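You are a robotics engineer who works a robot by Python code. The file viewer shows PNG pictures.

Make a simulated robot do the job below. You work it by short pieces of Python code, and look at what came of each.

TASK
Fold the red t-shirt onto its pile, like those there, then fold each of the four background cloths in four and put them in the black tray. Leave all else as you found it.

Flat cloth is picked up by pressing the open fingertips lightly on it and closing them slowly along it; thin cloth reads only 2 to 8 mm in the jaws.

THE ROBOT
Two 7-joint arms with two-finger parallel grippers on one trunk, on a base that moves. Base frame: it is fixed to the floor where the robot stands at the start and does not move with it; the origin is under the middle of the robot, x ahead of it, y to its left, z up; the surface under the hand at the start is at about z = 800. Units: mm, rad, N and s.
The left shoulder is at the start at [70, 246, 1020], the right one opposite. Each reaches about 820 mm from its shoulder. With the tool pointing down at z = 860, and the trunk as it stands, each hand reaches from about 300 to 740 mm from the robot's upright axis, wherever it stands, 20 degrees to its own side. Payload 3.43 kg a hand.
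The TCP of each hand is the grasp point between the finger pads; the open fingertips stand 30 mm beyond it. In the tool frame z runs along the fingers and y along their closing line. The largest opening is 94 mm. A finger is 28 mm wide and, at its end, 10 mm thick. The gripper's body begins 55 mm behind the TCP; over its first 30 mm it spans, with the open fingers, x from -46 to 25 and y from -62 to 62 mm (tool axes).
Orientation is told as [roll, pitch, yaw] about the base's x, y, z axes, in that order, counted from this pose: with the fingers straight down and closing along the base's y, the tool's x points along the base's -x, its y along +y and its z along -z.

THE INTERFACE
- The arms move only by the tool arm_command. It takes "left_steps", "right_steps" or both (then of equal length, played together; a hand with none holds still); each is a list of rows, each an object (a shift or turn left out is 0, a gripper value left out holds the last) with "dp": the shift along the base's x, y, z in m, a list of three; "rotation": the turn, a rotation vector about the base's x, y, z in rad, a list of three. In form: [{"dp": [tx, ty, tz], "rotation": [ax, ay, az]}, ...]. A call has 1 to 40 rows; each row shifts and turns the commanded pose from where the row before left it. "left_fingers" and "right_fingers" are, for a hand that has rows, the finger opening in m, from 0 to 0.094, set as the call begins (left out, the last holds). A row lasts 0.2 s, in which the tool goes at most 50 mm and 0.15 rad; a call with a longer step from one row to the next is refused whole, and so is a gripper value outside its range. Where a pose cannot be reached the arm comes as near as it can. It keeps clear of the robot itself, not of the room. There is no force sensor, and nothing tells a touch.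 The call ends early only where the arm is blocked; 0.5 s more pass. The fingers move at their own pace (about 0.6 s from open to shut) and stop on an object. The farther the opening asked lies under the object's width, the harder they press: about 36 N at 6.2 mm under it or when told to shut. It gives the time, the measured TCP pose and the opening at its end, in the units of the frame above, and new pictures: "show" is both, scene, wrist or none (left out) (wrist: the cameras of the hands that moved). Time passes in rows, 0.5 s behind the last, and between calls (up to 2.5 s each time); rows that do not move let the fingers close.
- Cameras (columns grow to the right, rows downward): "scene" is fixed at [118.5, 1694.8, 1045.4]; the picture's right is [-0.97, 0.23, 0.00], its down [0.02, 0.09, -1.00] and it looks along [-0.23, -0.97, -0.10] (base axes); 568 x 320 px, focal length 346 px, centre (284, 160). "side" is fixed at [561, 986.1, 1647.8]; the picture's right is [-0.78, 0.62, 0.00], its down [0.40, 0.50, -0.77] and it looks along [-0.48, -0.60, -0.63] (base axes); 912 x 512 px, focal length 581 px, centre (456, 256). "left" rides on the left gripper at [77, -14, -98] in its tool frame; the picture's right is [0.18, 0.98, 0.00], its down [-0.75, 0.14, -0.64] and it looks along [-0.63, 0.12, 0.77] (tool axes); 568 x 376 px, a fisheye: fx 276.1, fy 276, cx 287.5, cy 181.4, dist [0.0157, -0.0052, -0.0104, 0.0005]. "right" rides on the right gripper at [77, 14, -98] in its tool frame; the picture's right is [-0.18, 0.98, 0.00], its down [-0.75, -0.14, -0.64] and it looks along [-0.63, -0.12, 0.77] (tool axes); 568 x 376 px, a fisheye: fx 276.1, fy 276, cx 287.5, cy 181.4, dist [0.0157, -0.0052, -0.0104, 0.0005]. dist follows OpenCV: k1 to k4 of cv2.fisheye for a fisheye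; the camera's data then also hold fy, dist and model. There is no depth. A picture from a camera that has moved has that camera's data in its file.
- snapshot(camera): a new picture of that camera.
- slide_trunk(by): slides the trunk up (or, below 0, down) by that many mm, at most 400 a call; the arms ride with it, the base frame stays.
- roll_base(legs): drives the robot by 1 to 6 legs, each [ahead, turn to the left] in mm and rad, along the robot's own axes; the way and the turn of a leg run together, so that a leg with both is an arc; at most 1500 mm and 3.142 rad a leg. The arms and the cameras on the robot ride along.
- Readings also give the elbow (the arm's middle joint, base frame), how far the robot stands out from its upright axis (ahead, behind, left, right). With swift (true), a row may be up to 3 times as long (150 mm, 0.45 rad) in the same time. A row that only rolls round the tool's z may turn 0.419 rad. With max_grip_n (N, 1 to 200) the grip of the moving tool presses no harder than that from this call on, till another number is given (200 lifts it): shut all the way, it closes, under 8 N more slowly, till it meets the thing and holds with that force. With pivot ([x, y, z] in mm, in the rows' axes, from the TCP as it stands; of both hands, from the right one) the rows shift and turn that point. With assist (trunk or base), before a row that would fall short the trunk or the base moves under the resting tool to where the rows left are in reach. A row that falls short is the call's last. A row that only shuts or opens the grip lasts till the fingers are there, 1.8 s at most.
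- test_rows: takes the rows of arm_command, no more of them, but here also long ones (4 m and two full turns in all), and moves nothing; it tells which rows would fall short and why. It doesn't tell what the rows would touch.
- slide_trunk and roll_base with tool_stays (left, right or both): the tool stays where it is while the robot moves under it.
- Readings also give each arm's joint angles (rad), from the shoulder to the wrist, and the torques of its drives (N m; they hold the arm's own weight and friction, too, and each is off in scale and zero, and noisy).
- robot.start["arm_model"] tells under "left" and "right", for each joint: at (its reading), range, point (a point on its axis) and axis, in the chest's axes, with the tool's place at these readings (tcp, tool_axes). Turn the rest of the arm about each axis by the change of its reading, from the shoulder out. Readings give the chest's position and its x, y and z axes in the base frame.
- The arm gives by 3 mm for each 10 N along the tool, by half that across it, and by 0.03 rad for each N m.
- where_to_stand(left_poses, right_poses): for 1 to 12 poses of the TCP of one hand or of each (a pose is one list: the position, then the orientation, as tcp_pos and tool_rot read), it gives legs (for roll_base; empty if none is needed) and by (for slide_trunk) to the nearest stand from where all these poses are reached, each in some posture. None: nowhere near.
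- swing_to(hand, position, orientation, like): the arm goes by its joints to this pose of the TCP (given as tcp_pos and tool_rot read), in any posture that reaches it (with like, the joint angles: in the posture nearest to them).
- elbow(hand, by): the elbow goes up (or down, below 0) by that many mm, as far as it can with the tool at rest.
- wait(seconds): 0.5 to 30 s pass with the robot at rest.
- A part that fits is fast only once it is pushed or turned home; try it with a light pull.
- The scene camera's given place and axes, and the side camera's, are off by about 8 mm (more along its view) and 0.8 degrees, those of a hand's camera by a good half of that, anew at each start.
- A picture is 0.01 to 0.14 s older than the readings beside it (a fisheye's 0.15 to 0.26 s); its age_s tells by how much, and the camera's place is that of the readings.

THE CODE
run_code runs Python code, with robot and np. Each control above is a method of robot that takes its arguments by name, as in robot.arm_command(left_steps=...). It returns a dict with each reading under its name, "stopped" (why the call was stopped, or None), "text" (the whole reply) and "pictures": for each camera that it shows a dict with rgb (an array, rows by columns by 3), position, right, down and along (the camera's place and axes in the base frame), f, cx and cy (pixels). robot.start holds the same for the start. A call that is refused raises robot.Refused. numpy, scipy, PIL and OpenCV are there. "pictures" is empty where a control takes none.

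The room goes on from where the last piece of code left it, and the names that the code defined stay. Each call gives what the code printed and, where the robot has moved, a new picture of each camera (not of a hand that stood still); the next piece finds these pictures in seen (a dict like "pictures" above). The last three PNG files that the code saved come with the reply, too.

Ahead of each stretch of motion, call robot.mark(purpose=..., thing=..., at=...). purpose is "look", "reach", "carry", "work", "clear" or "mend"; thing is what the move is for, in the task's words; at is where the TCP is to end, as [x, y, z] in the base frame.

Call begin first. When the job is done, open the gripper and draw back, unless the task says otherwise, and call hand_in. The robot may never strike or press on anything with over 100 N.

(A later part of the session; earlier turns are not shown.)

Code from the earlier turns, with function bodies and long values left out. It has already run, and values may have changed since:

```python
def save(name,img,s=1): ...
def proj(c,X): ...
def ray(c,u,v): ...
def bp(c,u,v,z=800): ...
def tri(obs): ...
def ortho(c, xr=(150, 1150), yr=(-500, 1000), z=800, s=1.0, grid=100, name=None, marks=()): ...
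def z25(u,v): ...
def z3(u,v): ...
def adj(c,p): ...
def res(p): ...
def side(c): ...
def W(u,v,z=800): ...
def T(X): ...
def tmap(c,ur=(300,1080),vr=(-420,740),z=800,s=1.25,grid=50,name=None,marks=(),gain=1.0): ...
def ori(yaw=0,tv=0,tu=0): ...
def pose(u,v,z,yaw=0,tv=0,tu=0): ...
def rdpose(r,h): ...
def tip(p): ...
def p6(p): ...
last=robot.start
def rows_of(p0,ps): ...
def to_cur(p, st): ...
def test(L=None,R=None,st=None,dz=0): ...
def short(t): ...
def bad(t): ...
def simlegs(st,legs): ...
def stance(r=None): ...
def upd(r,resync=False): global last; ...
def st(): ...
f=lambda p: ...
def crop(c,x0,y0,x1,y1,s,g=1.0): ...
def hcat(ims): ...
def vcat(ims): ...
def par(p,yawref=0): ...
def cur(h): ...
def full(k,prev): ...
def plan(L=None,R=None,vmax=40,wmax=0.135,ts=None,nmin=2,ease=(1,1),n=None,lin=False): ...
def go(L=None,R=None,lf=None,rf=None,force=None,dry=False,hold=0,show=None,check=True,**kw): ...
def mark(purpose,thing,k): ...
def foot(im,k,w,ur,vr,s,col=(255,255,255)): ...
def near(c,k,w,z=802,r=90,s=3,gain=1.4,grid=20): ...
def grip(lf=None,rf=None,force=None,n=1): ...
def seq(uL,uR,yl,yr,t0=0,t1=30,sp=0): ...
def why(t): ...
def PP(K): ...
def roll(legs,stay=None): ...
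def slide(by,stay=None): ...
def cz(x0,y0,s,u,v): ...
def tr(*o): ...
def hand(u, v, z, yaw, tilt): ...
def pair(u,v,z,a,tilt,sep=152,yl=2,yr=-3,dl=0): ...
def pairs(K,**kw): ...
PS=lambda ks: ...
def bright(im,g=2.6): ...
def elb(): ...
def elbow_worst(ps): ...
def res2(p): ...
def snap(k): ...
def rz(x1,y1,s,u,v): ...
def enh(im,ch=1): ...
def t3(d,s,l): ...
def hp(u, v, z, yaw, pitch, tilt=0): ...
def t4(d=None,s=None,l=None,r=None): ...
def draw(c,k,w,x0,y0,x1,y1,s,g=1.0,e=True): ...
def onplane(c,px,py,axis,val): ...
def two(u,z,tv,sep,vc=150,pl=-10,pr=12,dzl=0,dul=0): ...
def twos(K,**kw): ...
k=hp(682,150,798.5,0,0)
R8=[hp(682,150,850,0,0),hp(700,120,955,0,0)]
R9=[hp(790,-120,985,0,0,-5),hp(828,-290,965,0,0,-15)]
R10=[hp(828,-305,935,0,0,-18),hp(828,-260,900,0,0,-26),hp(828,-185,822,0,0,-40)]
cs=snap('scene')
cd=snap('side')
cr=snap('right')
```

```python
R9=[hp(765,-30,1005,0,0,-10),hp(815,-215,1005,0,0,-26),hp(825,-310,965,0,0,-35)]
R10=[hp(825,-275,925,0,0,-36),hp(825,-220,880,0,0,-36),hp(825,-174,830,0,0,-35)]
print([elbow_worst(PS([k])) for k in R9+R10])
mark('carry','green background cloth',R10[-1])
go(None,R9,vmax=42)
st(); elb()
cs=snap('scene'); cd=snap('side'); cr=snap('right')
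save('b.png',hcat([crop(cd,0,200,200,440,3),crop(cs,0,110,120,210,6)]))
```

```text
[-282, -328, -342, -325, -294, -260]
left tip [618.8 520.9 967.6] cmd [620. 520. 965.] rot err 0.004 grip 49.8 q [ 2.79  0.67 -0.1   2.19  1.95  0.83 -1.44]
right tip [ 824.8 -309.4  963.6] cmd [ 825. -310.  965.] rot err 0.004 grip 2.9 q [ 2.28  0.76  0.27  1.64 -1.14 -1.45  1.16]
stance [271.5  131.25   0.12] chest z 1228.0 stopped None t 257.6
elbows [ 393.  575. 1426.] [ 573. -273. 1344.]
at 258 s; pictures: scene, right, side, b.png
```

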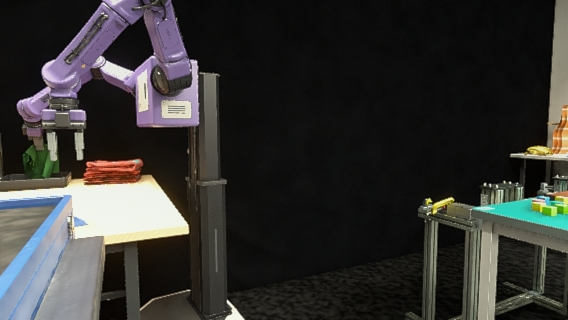

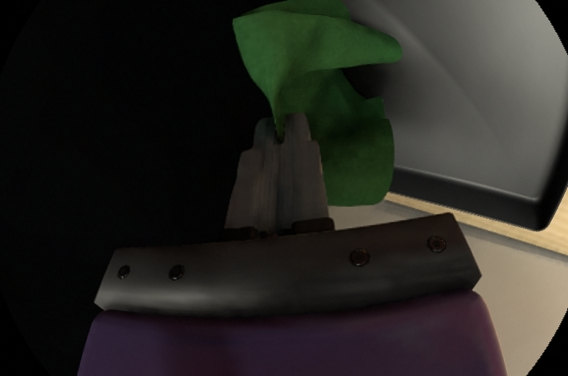

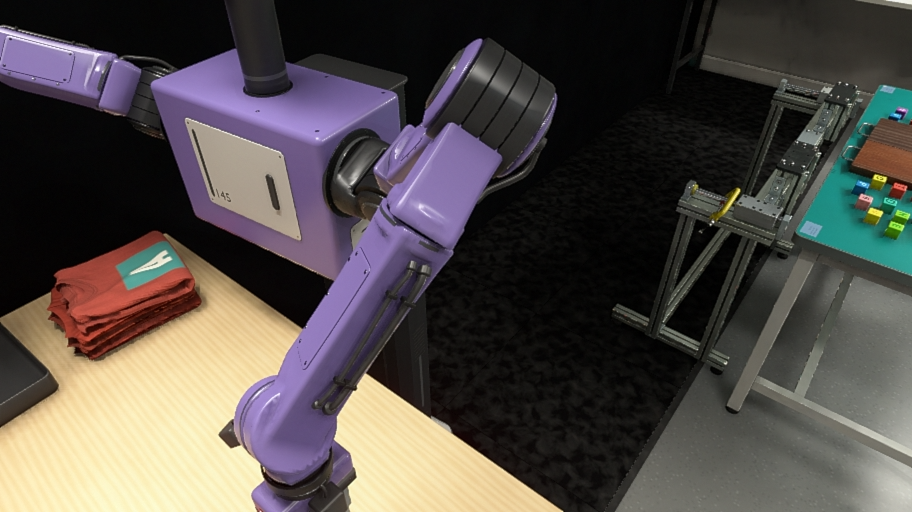

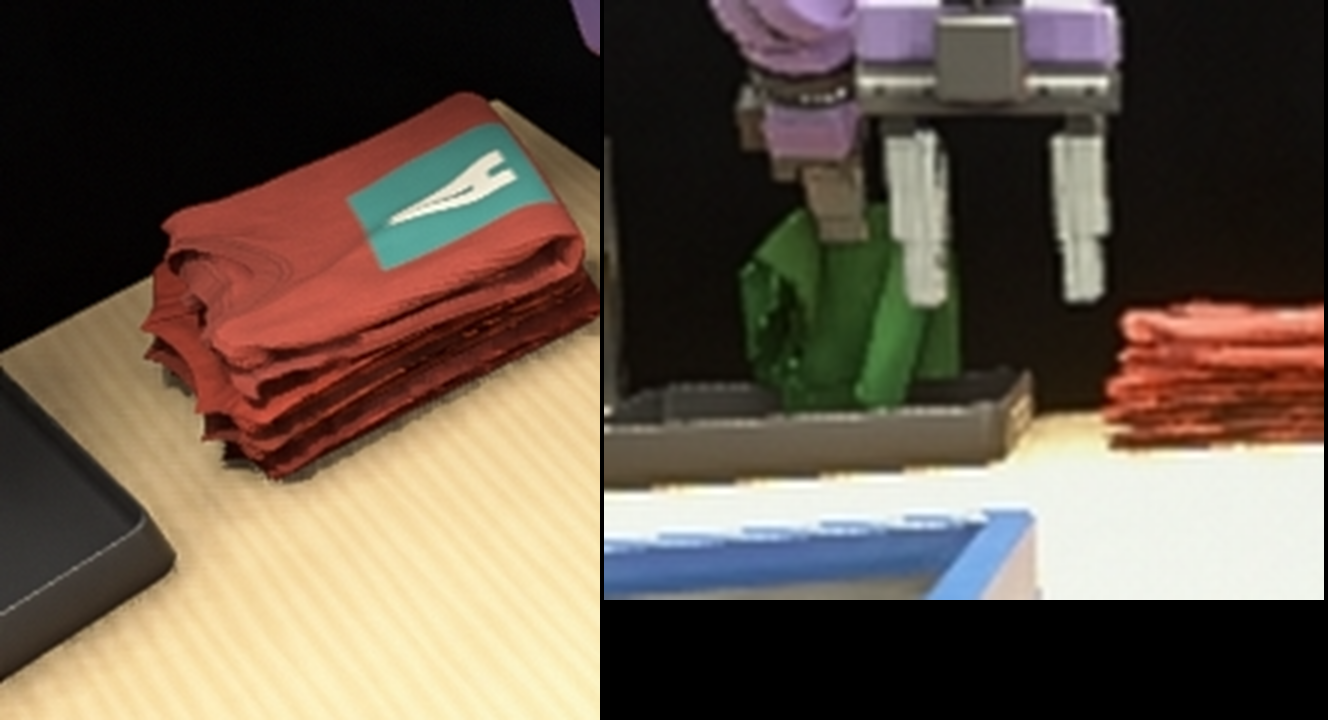

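```python
st(); elb()
cs=snap('scene'); cr=snap('right')
save('a.png',crop(cr,200,0,568,260,3,2.0))
save('b.png',crop(cs,10,125,80,195,12,1.6))
```

```text
left tip [618.8 520.9 967.6] cmd [620. 520. 965.] rot err 0.004 grip 49.8 q [ 2.79  0.67 -0.1   2.19  1.95  0.83 -1.44]
right tip [ 824.8 -309.4  963.6] cmd [ 825. -310.  965.] rot err 0.004 grip 2.9 q [ 2.28  0.76  0.27  1.64 -1.14 -1.45  1.16]
stance [271.5  131.25   0.12] chest z 1228.0 stopped None t 257.6
elbows [ 393.  575. 1426.] [ 573. -273. 1344.]
at 259 s; pictures: a.png, b.png
```

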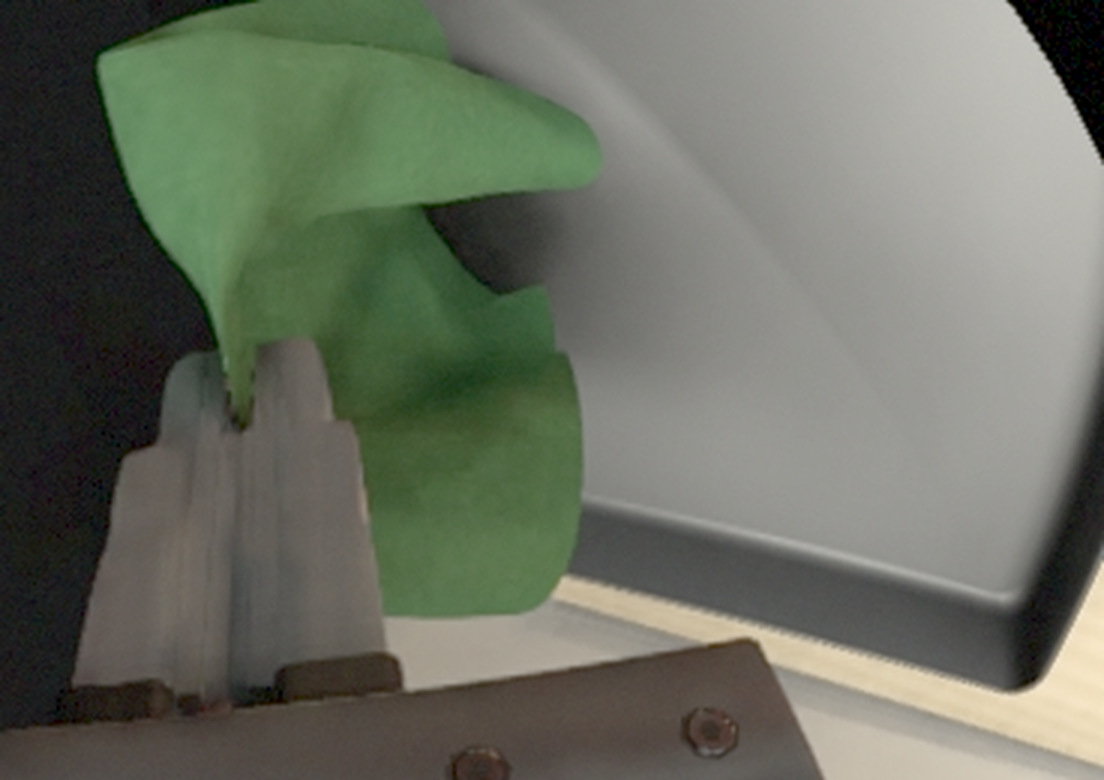

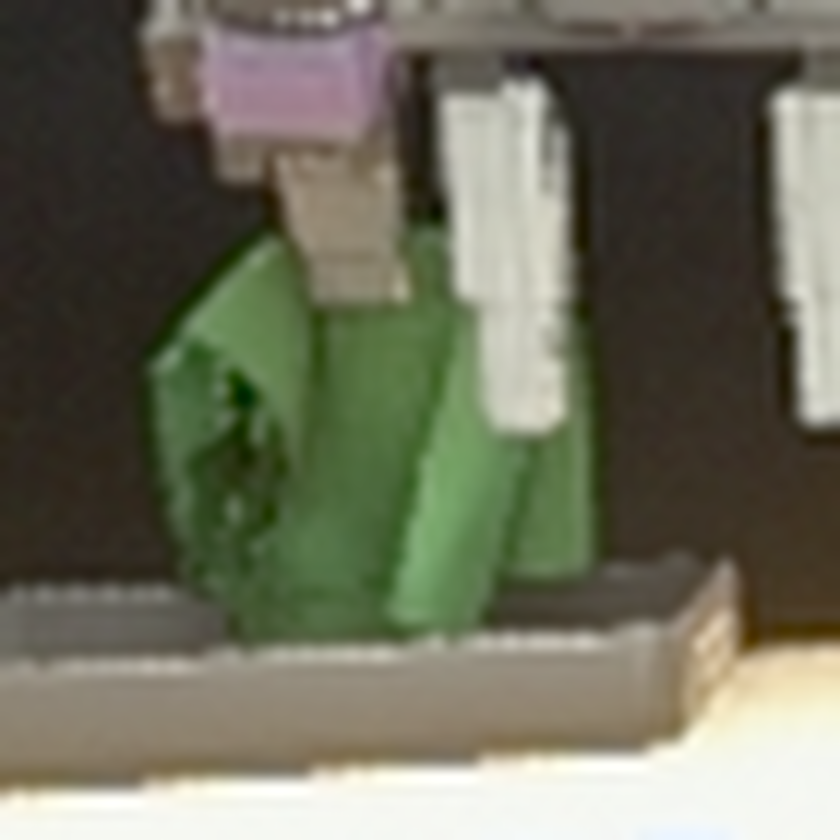

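```python
k=hp(825,-305,962,0,0,6)
print(elbow_worst(PS([k])))
mark('mend','green background cloth',k)
go(None,[k],vmax=40,hold=1)
st(); elb()
cs=snap('scene'); cr=snap('right')
save('a.png',crop(cr,120,0,488,260,3,2.0))
save('b.png',crop(cs,10,125,80,195,12,1.6))
```

```text
-367
left tip [618.7 520.7 967.7] cmd [620. 520. 965.] rot err 0.004 grip 49.8 q [ 2.79  0.67 -0.1   2.19  1.95  0.83 -1.44]
right tip [ 824.4 -304.5  963.6] cmd [ 825. -305.  962.] rot err 0.003 grip 2.9 q [ 2.33  1.17  0.43  1.44 -0.71 -1.4   0.52]
stance [271.5  131.25   0.12] chest z 1228.0 stopped None t 260.6
elbows [ 393.  575. 1426.] [ 510. -351. 1288.]
at 261 s; pictures: scene, right, side, a.png, b.png
```

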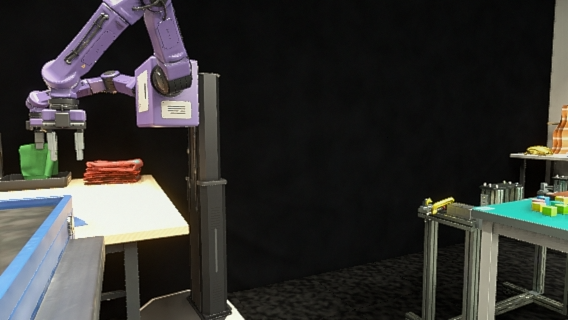

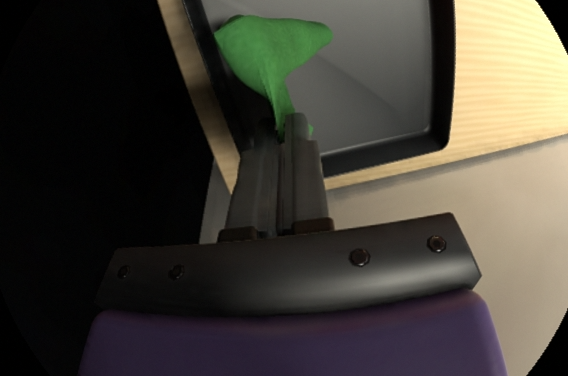

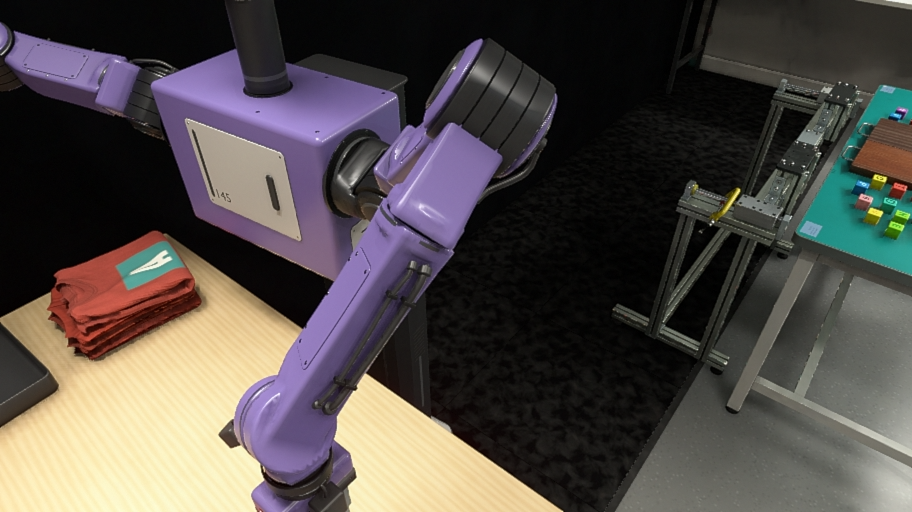

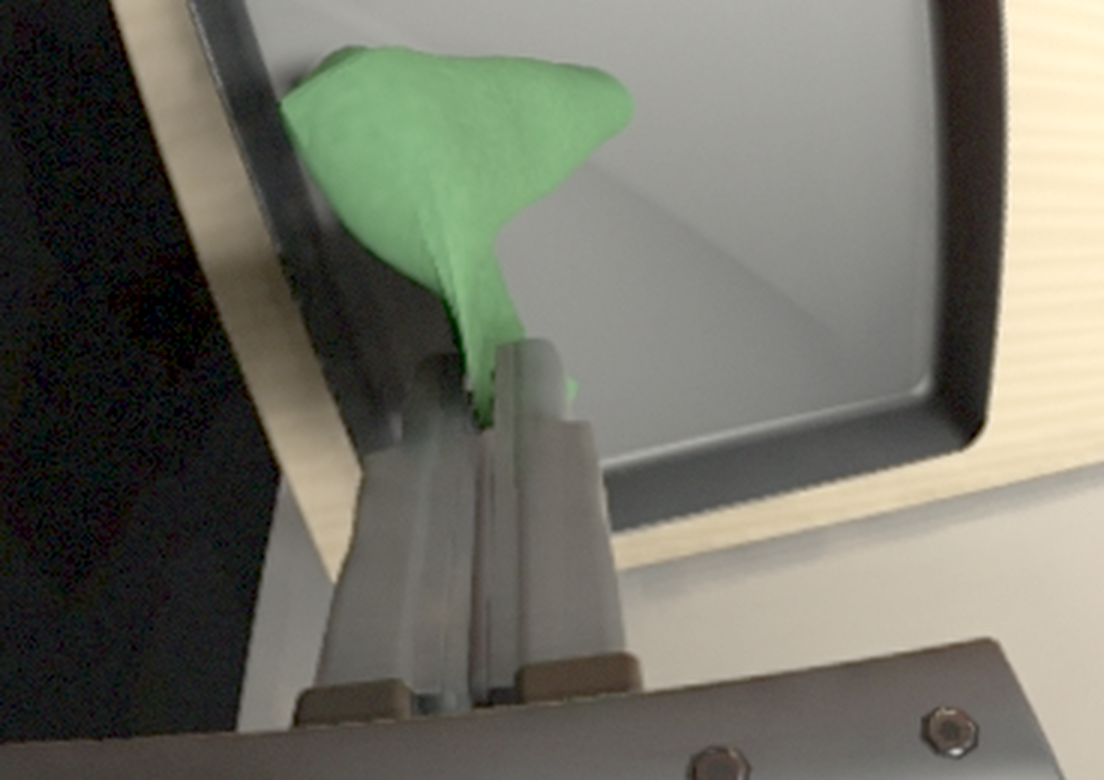

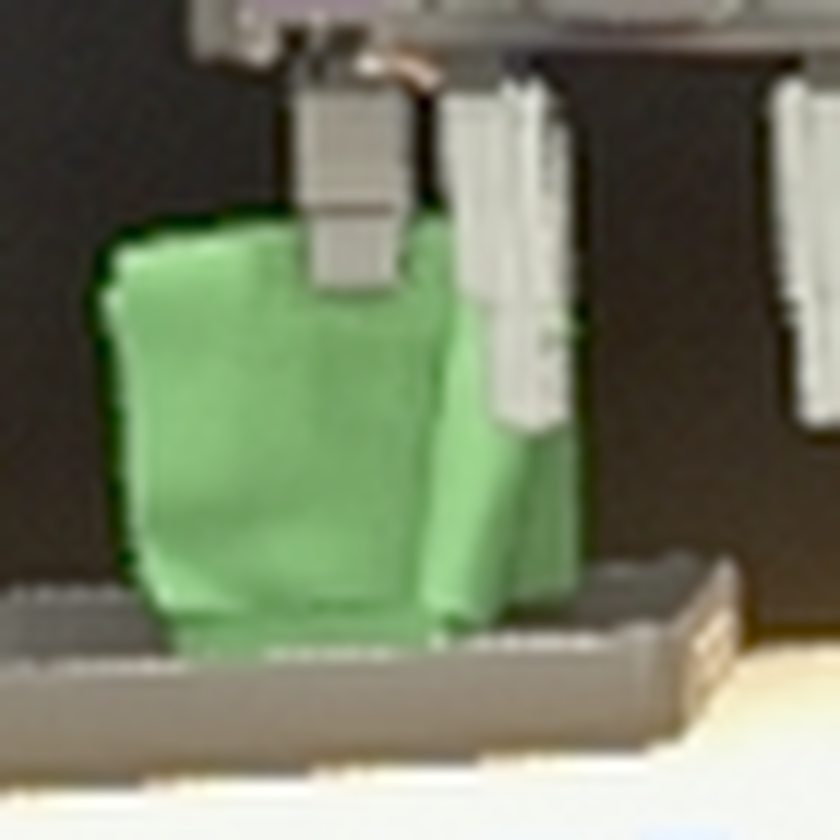

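```python
R10=[hp(825,-290,938,0,0,4),hp(825,-228,921,0,0,1),hp(825,-186,882,0,0,-6),hp(825,-174,848,0,0,-18),hp(825,-174,828,0,0,-30)]
print([elbow_worst(PS([k])) for k in R10])
mark('carry','green background cloth',R10[-1])
go(None,R10,vmax=24)
st(); elb()
cs=snap('scene'); cr=snap('right')
save('a.png',crop(cr,50,0,488,260,2.5,2.0))
save('b.png',tmap(cr,(680,980),(-380,-80),812,2.5,50,gain=2.0))
```

```text
[-365, -354, -332, -302, -273]
left tip [619.1 521.5 967.7] cmd [620. 520. 965.] rot err 0.004 grip 49.8 q [ 2.79  0.67 -0.1   2.19  1.95  0.83 -1.44]
right tip [ 824.6 -174.3  827.5] cmd [ 825. -174.  828.] rot err 0.002 grip 2.9 q [ 1.88  0.37  0.35  1.47 -1.05 -1.16  1.32]
stance [271.5  131.25   0.12] chest z 1227.8 stopped None t 264.8
elbows [ 393.  575. 1426.] [ 649. -169. 1281.]
at 265 s; pictures: scene, right, side, a.png, b.png
```

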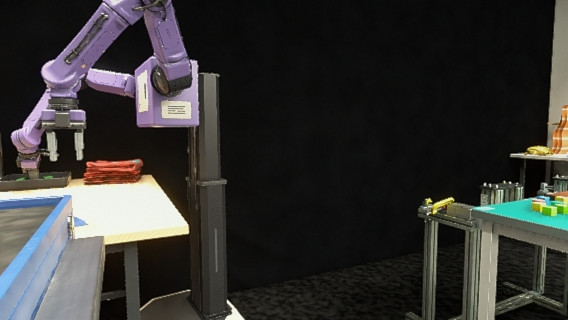

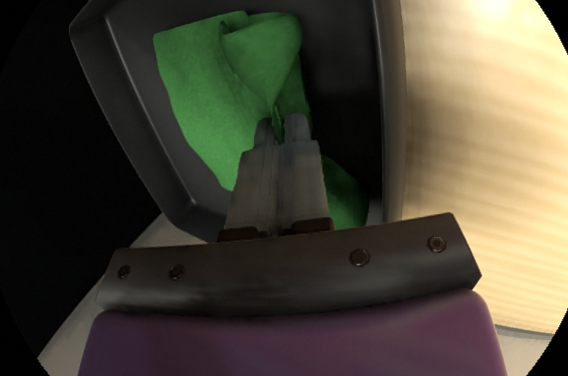

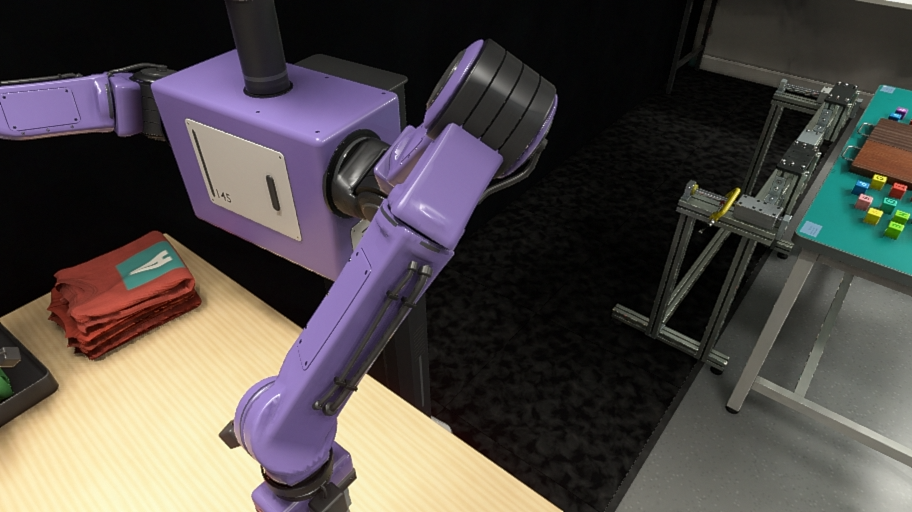

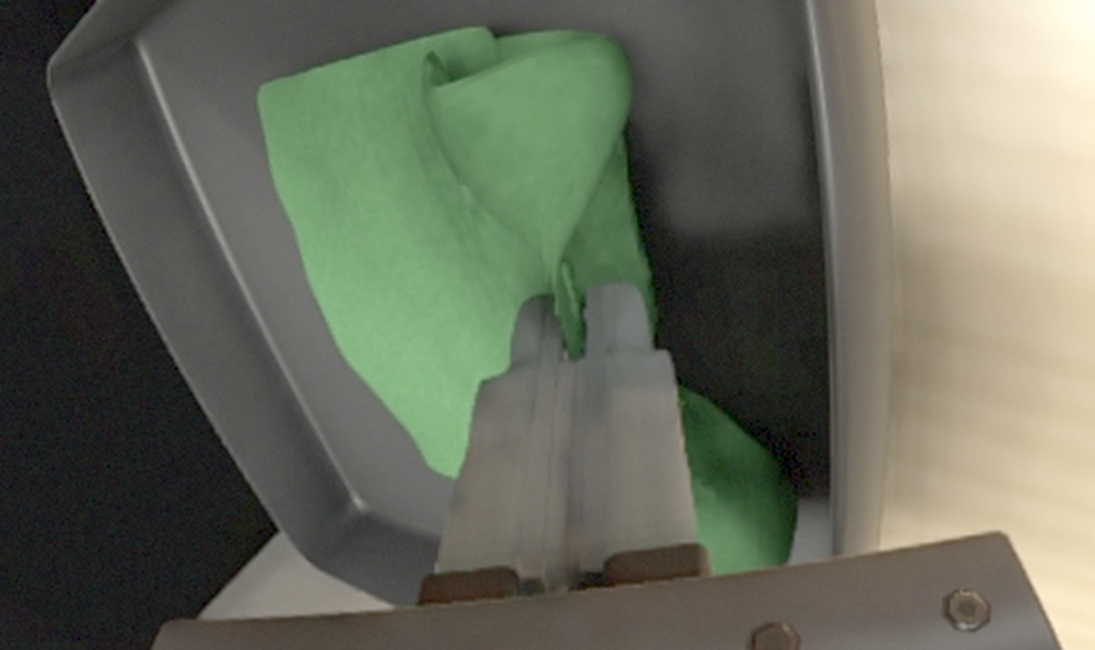

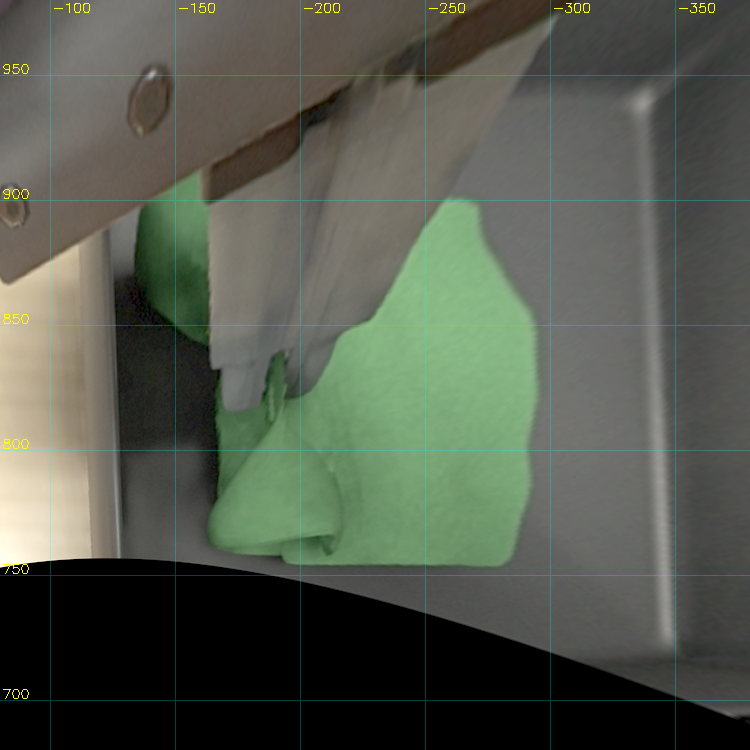

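```python
k=hp(825,-165,836,0,0,-30)
mark('clear','green background cloth',hp(800,-130,960,0,0,-5))
go(None,[hp(825,-168,830,0,0,-30)],rf=16,vmax=10)
go(None,[hp(825,-155,850,0,0,-29),hp(820,-138,895,0,0,-20),hp(800,-120,950,0,0,-12)],vmax=30)
st(); elb()
cs=snap('scene'); cr=snap('right')
save('a.png',crop(cr,50,0,488,260,2.5,2.0))
save('b.png',tmap(cr,(680,980),(-380,-80),812,2.5,50,gain=2.0))
```

```text
left tip [619.5 521.  968.3] cmd [620. 520. 965.] rot err 0.004 grip 49.8 q [ 2.79  0.67 -0.1   2.19  1.95  0.83 -1.44]
right tip [ 799.  -119.7  950.8] cmd [ 800. -120.  950.] rot err 0.001 grip 16.1 q [ 2.29  0.64  0.43  1.8  -0.87 -1.23  1.2 ]
stance [271.5  131.25   0.12] chest z 1226.9 stopped None t 267.5
elbows [ 393.  575. 1426.] [ 584. -243. 1365.]
at 267 s; pictures: scene, right, side, a.png, b.png
```

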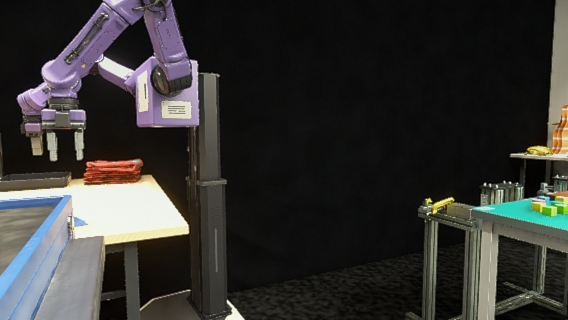

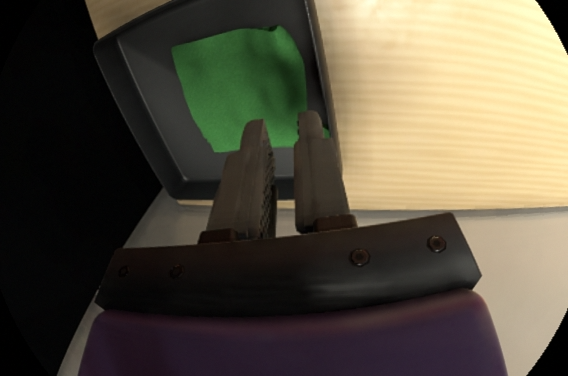

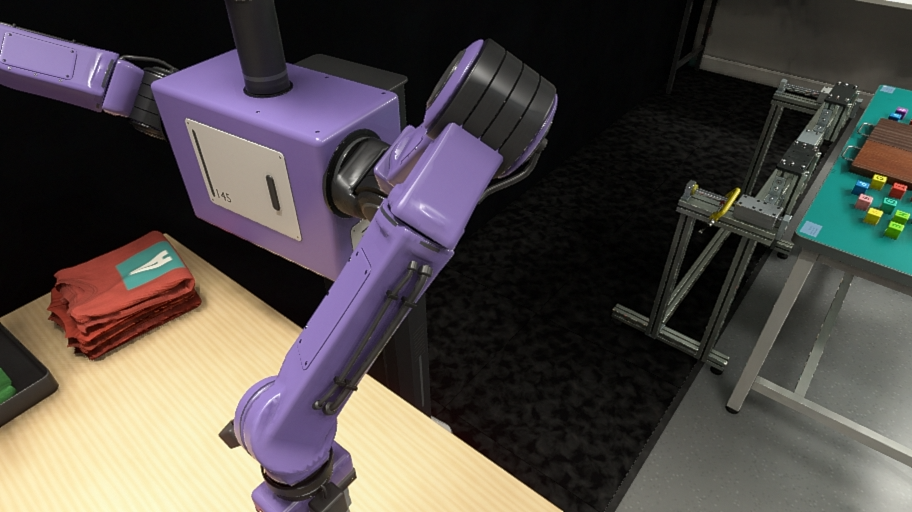

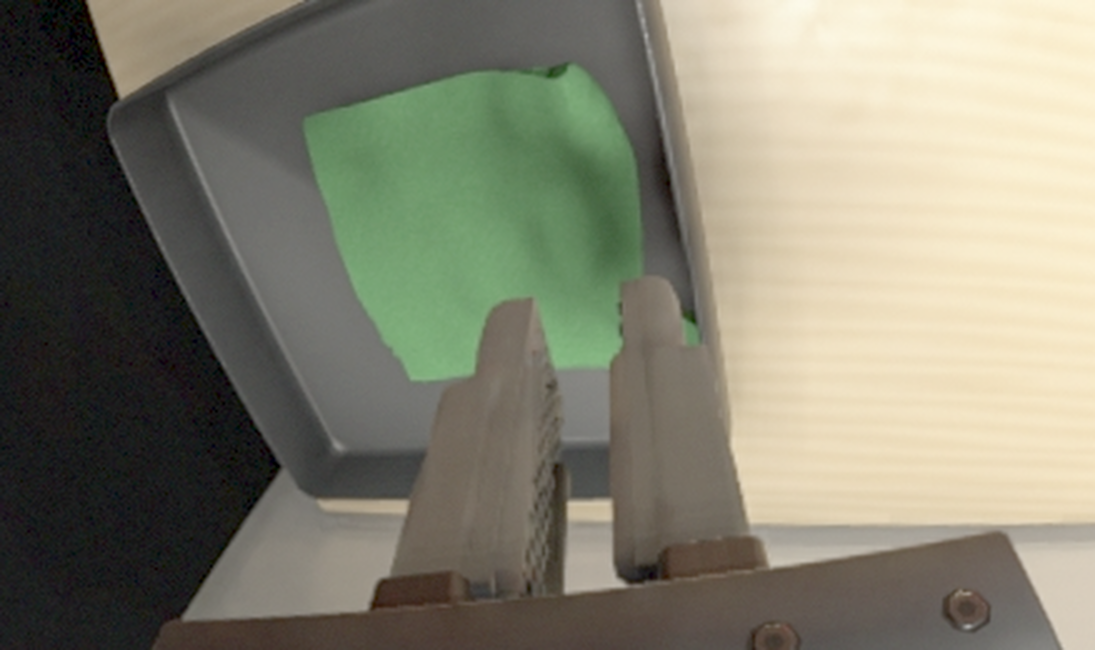

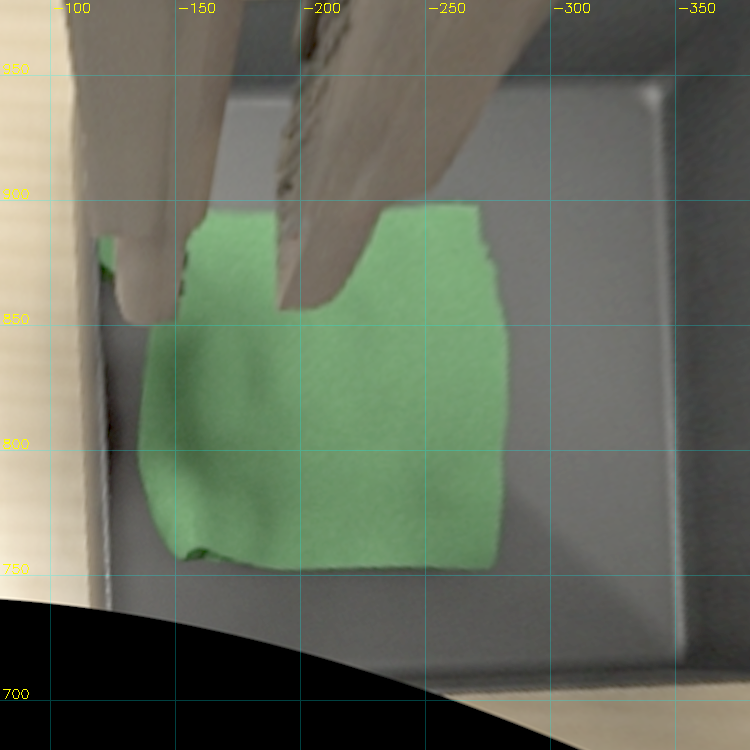

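```python
cr=snap('right'); cl=snap('left'); cd=snap('side')
save('a.png',enh(crop(cr,155,10,345,170,6)))
save('b.png',hcat([tmap(cl,(520,1040),(380,740),810,1.7,50,gain=1.8),crop(cl,130,30,340,180,4,2.0)]))
save('c.png',enh(crop(cd,0,340,60,430,8)))
```

```text
at 267 s; pictures: a.png, b.png, c.png
```

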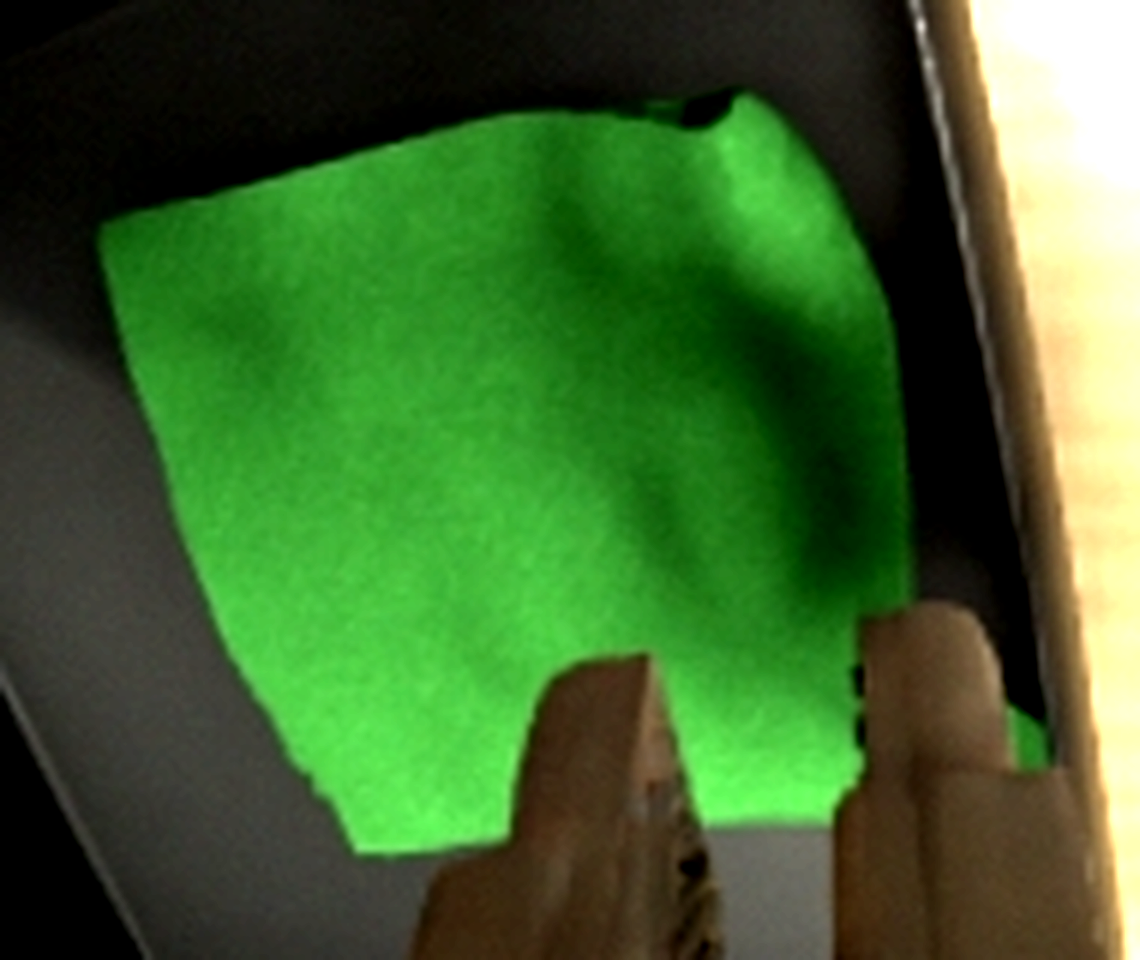

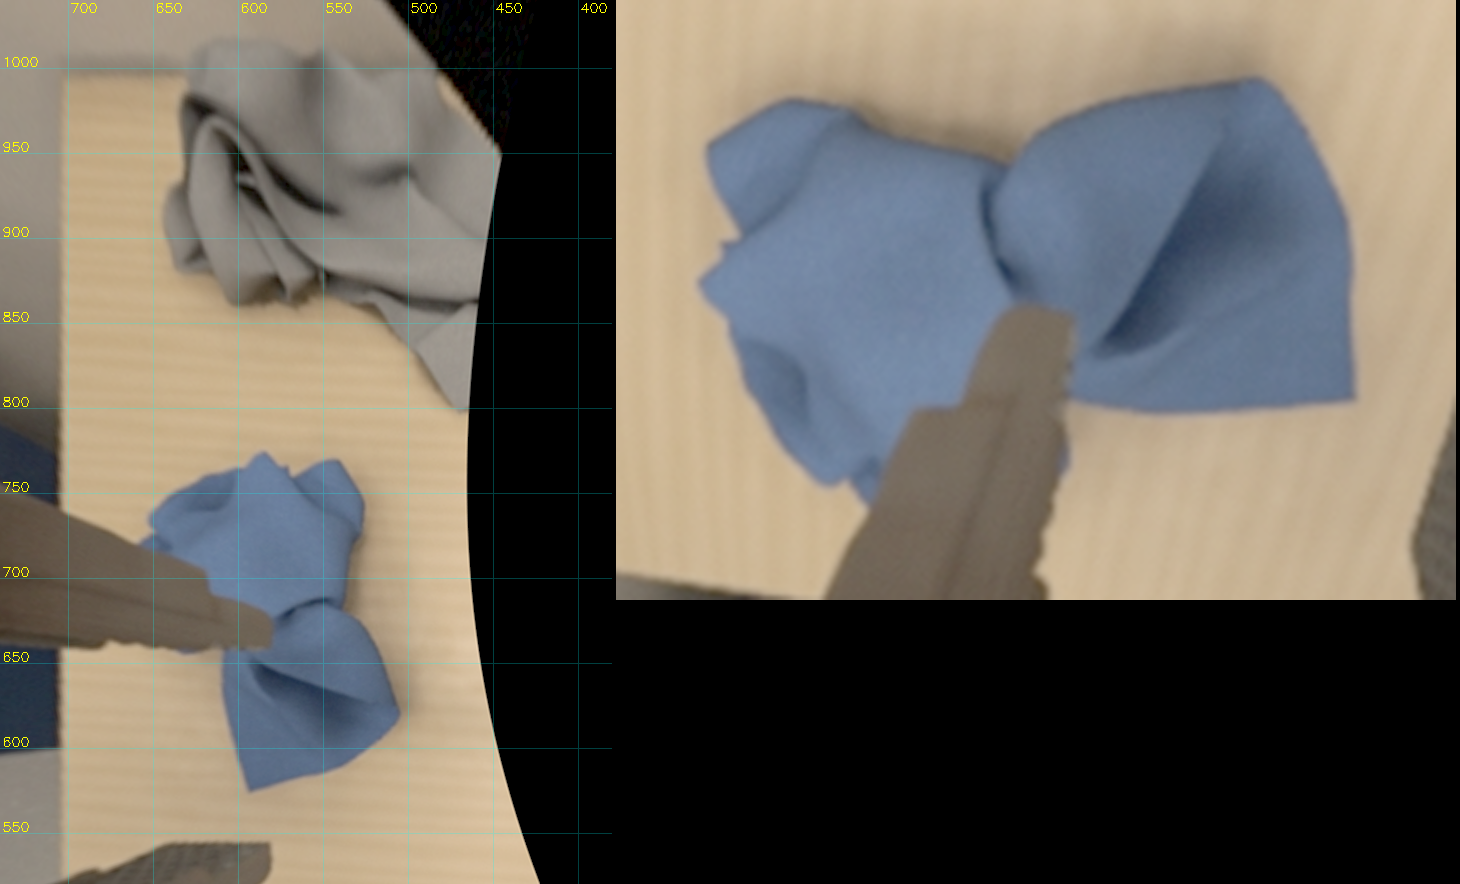

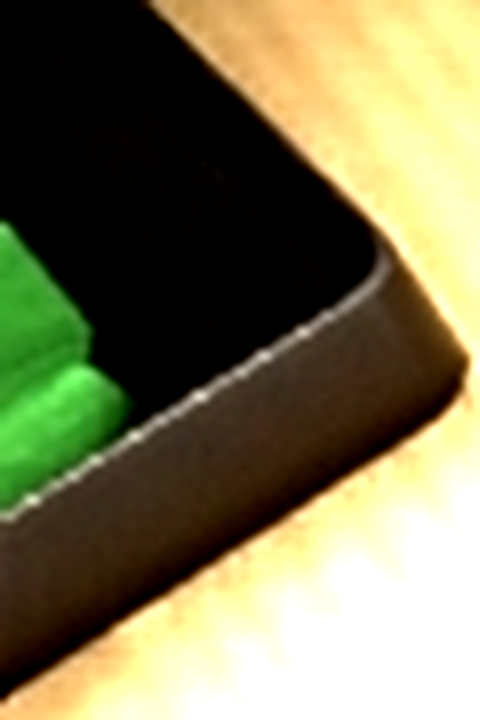

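```python
crA=cr
kR=hp(745,-210,868,0,20)
kL=hp(645,535,860,80,0)
print(test(PS([kL]),PS([kR])),elbow_worst(PS([kR])))
p=pose(*kR); print(T(p[0]+p[1].apply([77,14,-98])).round(0))
mark('look','green background cloth',kR)
go([hp(635,530,910,85,0),kL],[hp(770,-175,905,0,10,-5),kR],lf=64,vmax=35)
st(); elb()
cr=snap('right'); cl=snap('left')
save('a.png',enh(crop(cr,90,0,480,200,3)))
save('b.png',hcat([near(cl,hp(645,535,806,80,0),64,812,110,3,1.8),crop(cl,100,0,420,240,2.5,2.0)]))
```

```text
every row is in reach -390
[ 629. -196.  962.]
left tip [644.  535.4 862.7] cmd [645. 535. 860.] rot err 0.004 grip 64.1 q [ 2.35  0.69  0.03  1.98  1.84  0.63 -1.47]
right tip [ 742.6 -209.8  870.2] cmd [ 745. -210.  868.] rot err 0.006 grip 16.1 q [ 2.67  1.24 -0.15  2.15 -1.87 -0.78  1.29]
stance [271.5  131.25   0.12] chest z 1226.9 stopped None t 269.3
elbows [ 466.  587. 1360.] [ 468. -371. 1291.]
at 269 s; pictures: scene, right, left, side, a.png, b.png
```

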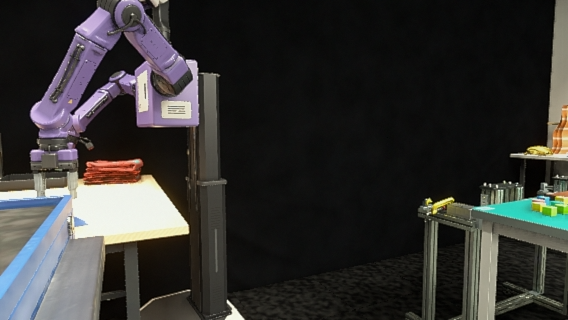

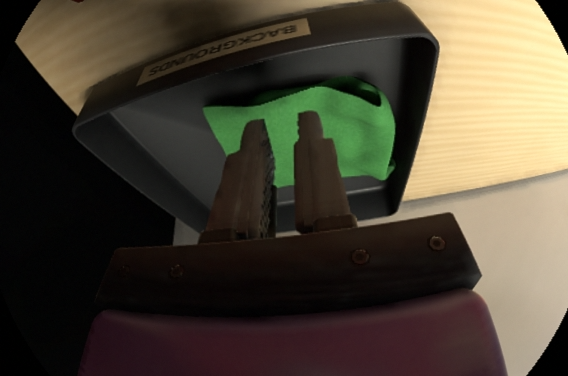

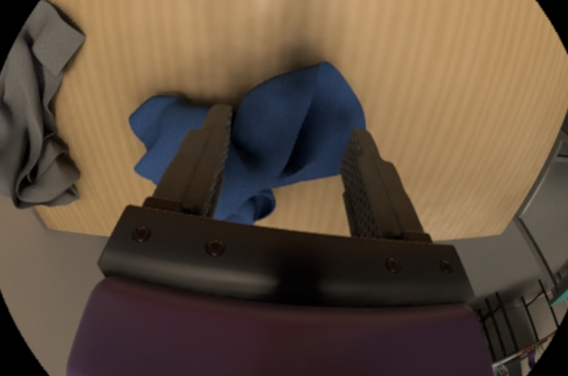

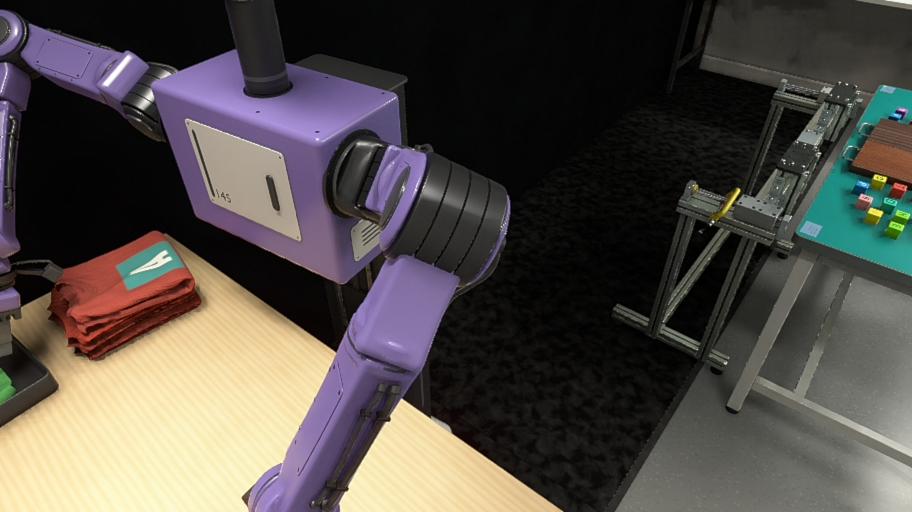

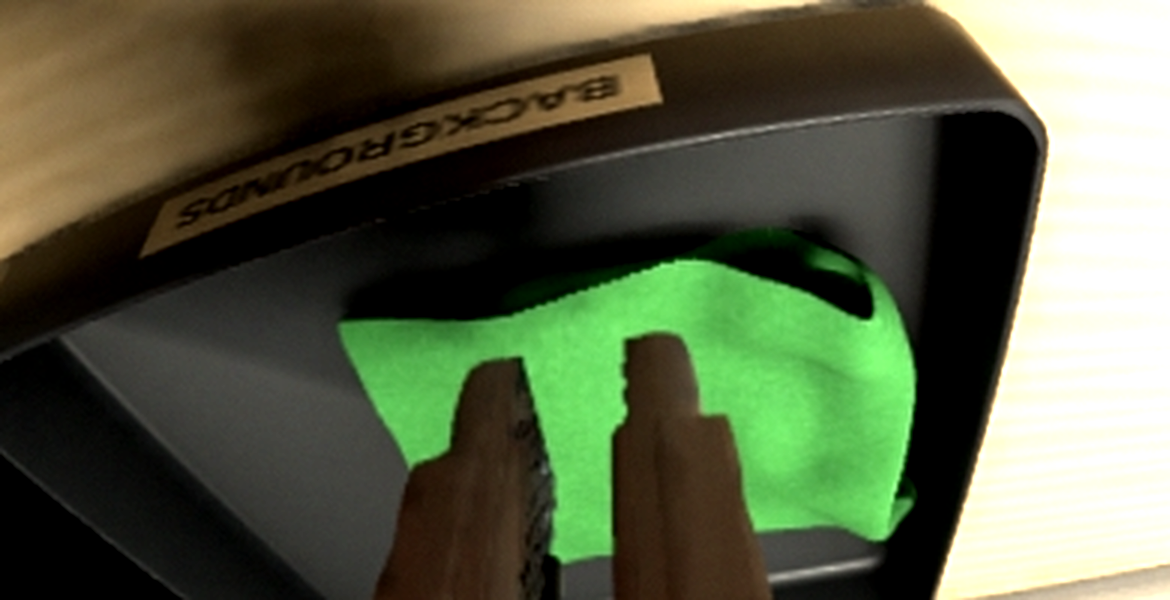

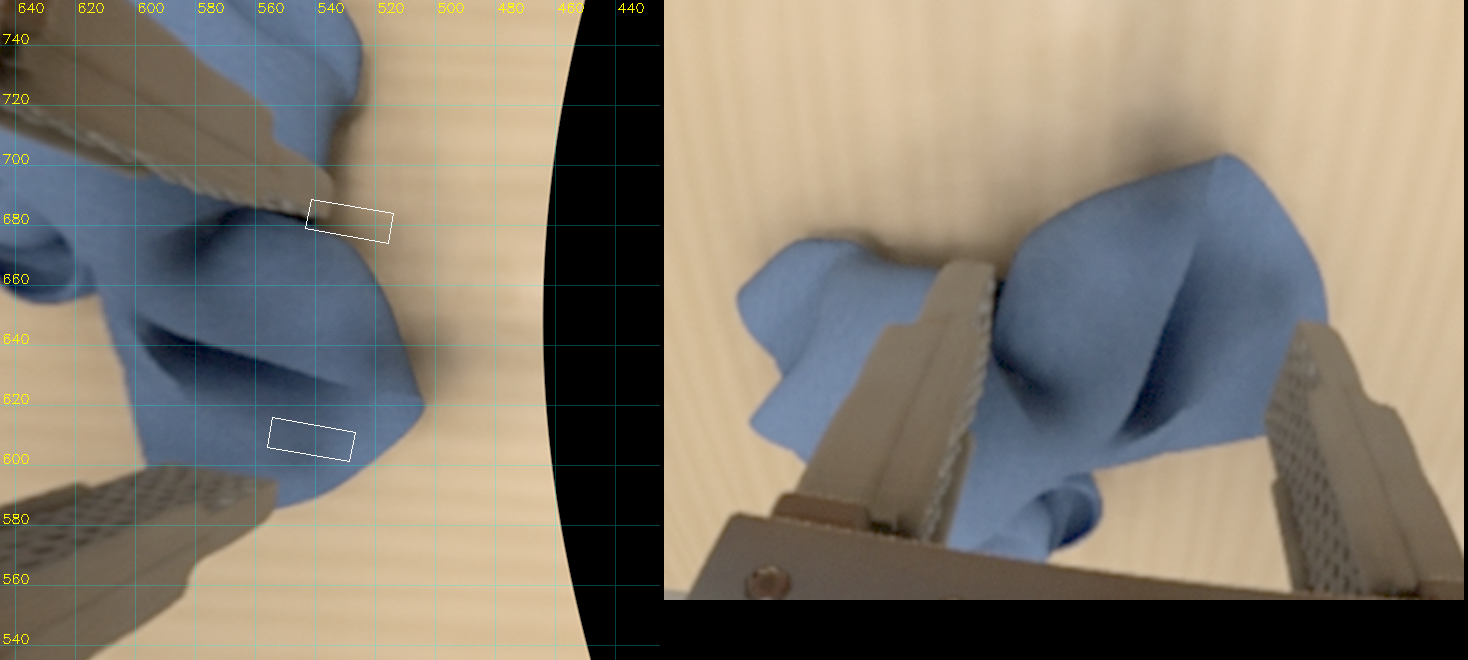

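```python
ims=[snap('right')['rgb'].astype(np.float32) for _ in range(6)]
av=np.mean(ims,0)
c2=dict(cr); c2['rgb']=np.clip(av*3.5,0,255).astype(np.uint8)
save('a.png',crop(c2,180,55,420,200,5,1.5))
c3=dict(cr); c3['rgb']=np.clip(av*1.6,0,255).astype(np.uint8)
save('b.png',crop(c3,340,120,420,200,10,1.3))
print('corner',tr((crA,cz(155,10,6,100,230)),(cr,cz(90,0,3,340,323))))
print('ridge corner',tr((crA,cz(155,10,6,705,125)),(cr,cz(90,0,3,868,318))))
print('lower tube', [T(bp(cr,*cz(90,0,3,*p),808)).round(0) for p in[(510,300),(690,255),(780,228),(912,495),(890,540)]])
```

```text
corner (array([ 753.6, -273.7,  815.7]), array([0.1, 0.1]))
ridge corner (array([ 756.8, -151. ,  840.5]), array([0.3, 0.3]))
lower tube [array([ 765., -233.,  808.]), array([ 760., -187.,  808.]), array([ 756., -164.,  808.]), array([ 888., -113.,  808.]), array([ 920., -118.,  808.])]
at 269 s; pictures: a.png, b.png
```

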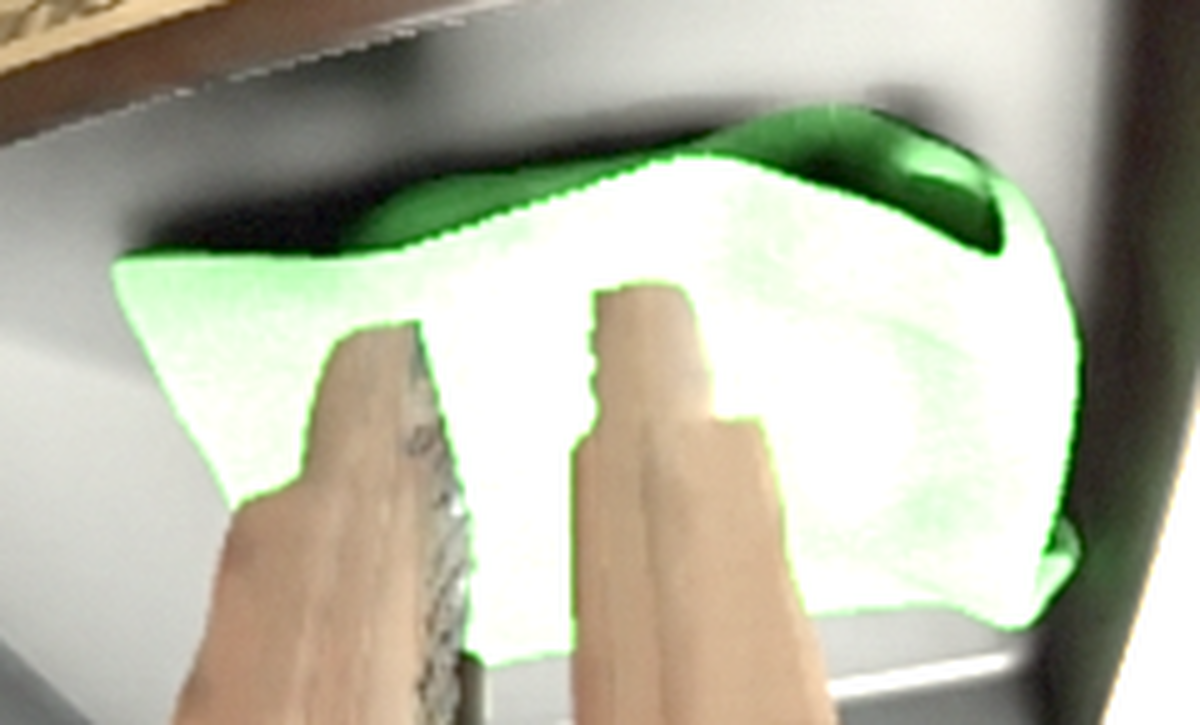

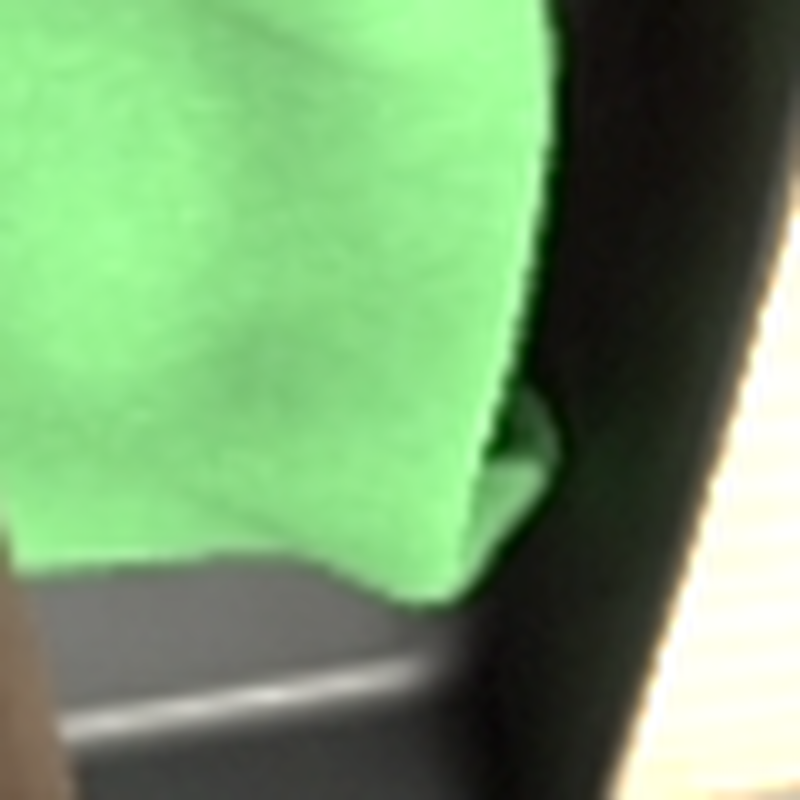

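```python
Rk=[hp(800,-185,900,55,8),hp(860,-180,900,125,8),hp(878,-190,875,178,20)]
ew=[elbow_worst(PS([k])) for k in Rk]; print(ew)
kL=hp(648,546,805,80,0)
t=test(PS([hp(647,544,835,80,0),kL,kL]),PS(Rk)); print(t)
if 'fall short' not in t and min(ew)>-365:
    mark('look','green background cloth',Rk[-1])
    go([hp(647,544,840,80,0),kL],Rk,lf=70,rf=74,vmax=40,wmax=0.145)
    st(); elb()
    cr=snap('right'); cl=snap('left')
    av=np.mean([snap('right')['rgb'].astype(np.float32) for _ in range(4)],0); c2=dict(cr); c2['rgb']=np.clip(av*1.6,0,255).astype(np.uint8)
    save('a.png',crop(c2,90,0,480,250,3,1.5))
```

```text
[-364, -312, -217]
every row is in reach
left tip [647.6 546.6 808.7] cmd [648. 546. 805.] rot err 0.004 grip 69.6 q [ 2.13  0.68  0.08  1.85  1.84  0.53 -1.43]
right tip [ 876.  -190.2  875. ] cmd [ 878. -190.  875.] rot err 0.004 grip 73.9 q [ 1.54  0.58  0.97  0.7  -0.45 -1.82 -2.4 ]
stance [271.5  131.25   0.12] chest z 1227.1 stopped None t 274.6
elbows [ 496.  588. 1322.] [ 637. -212. 1198.]
at 275 s; pictures: scene, right, left, side, a.png
```

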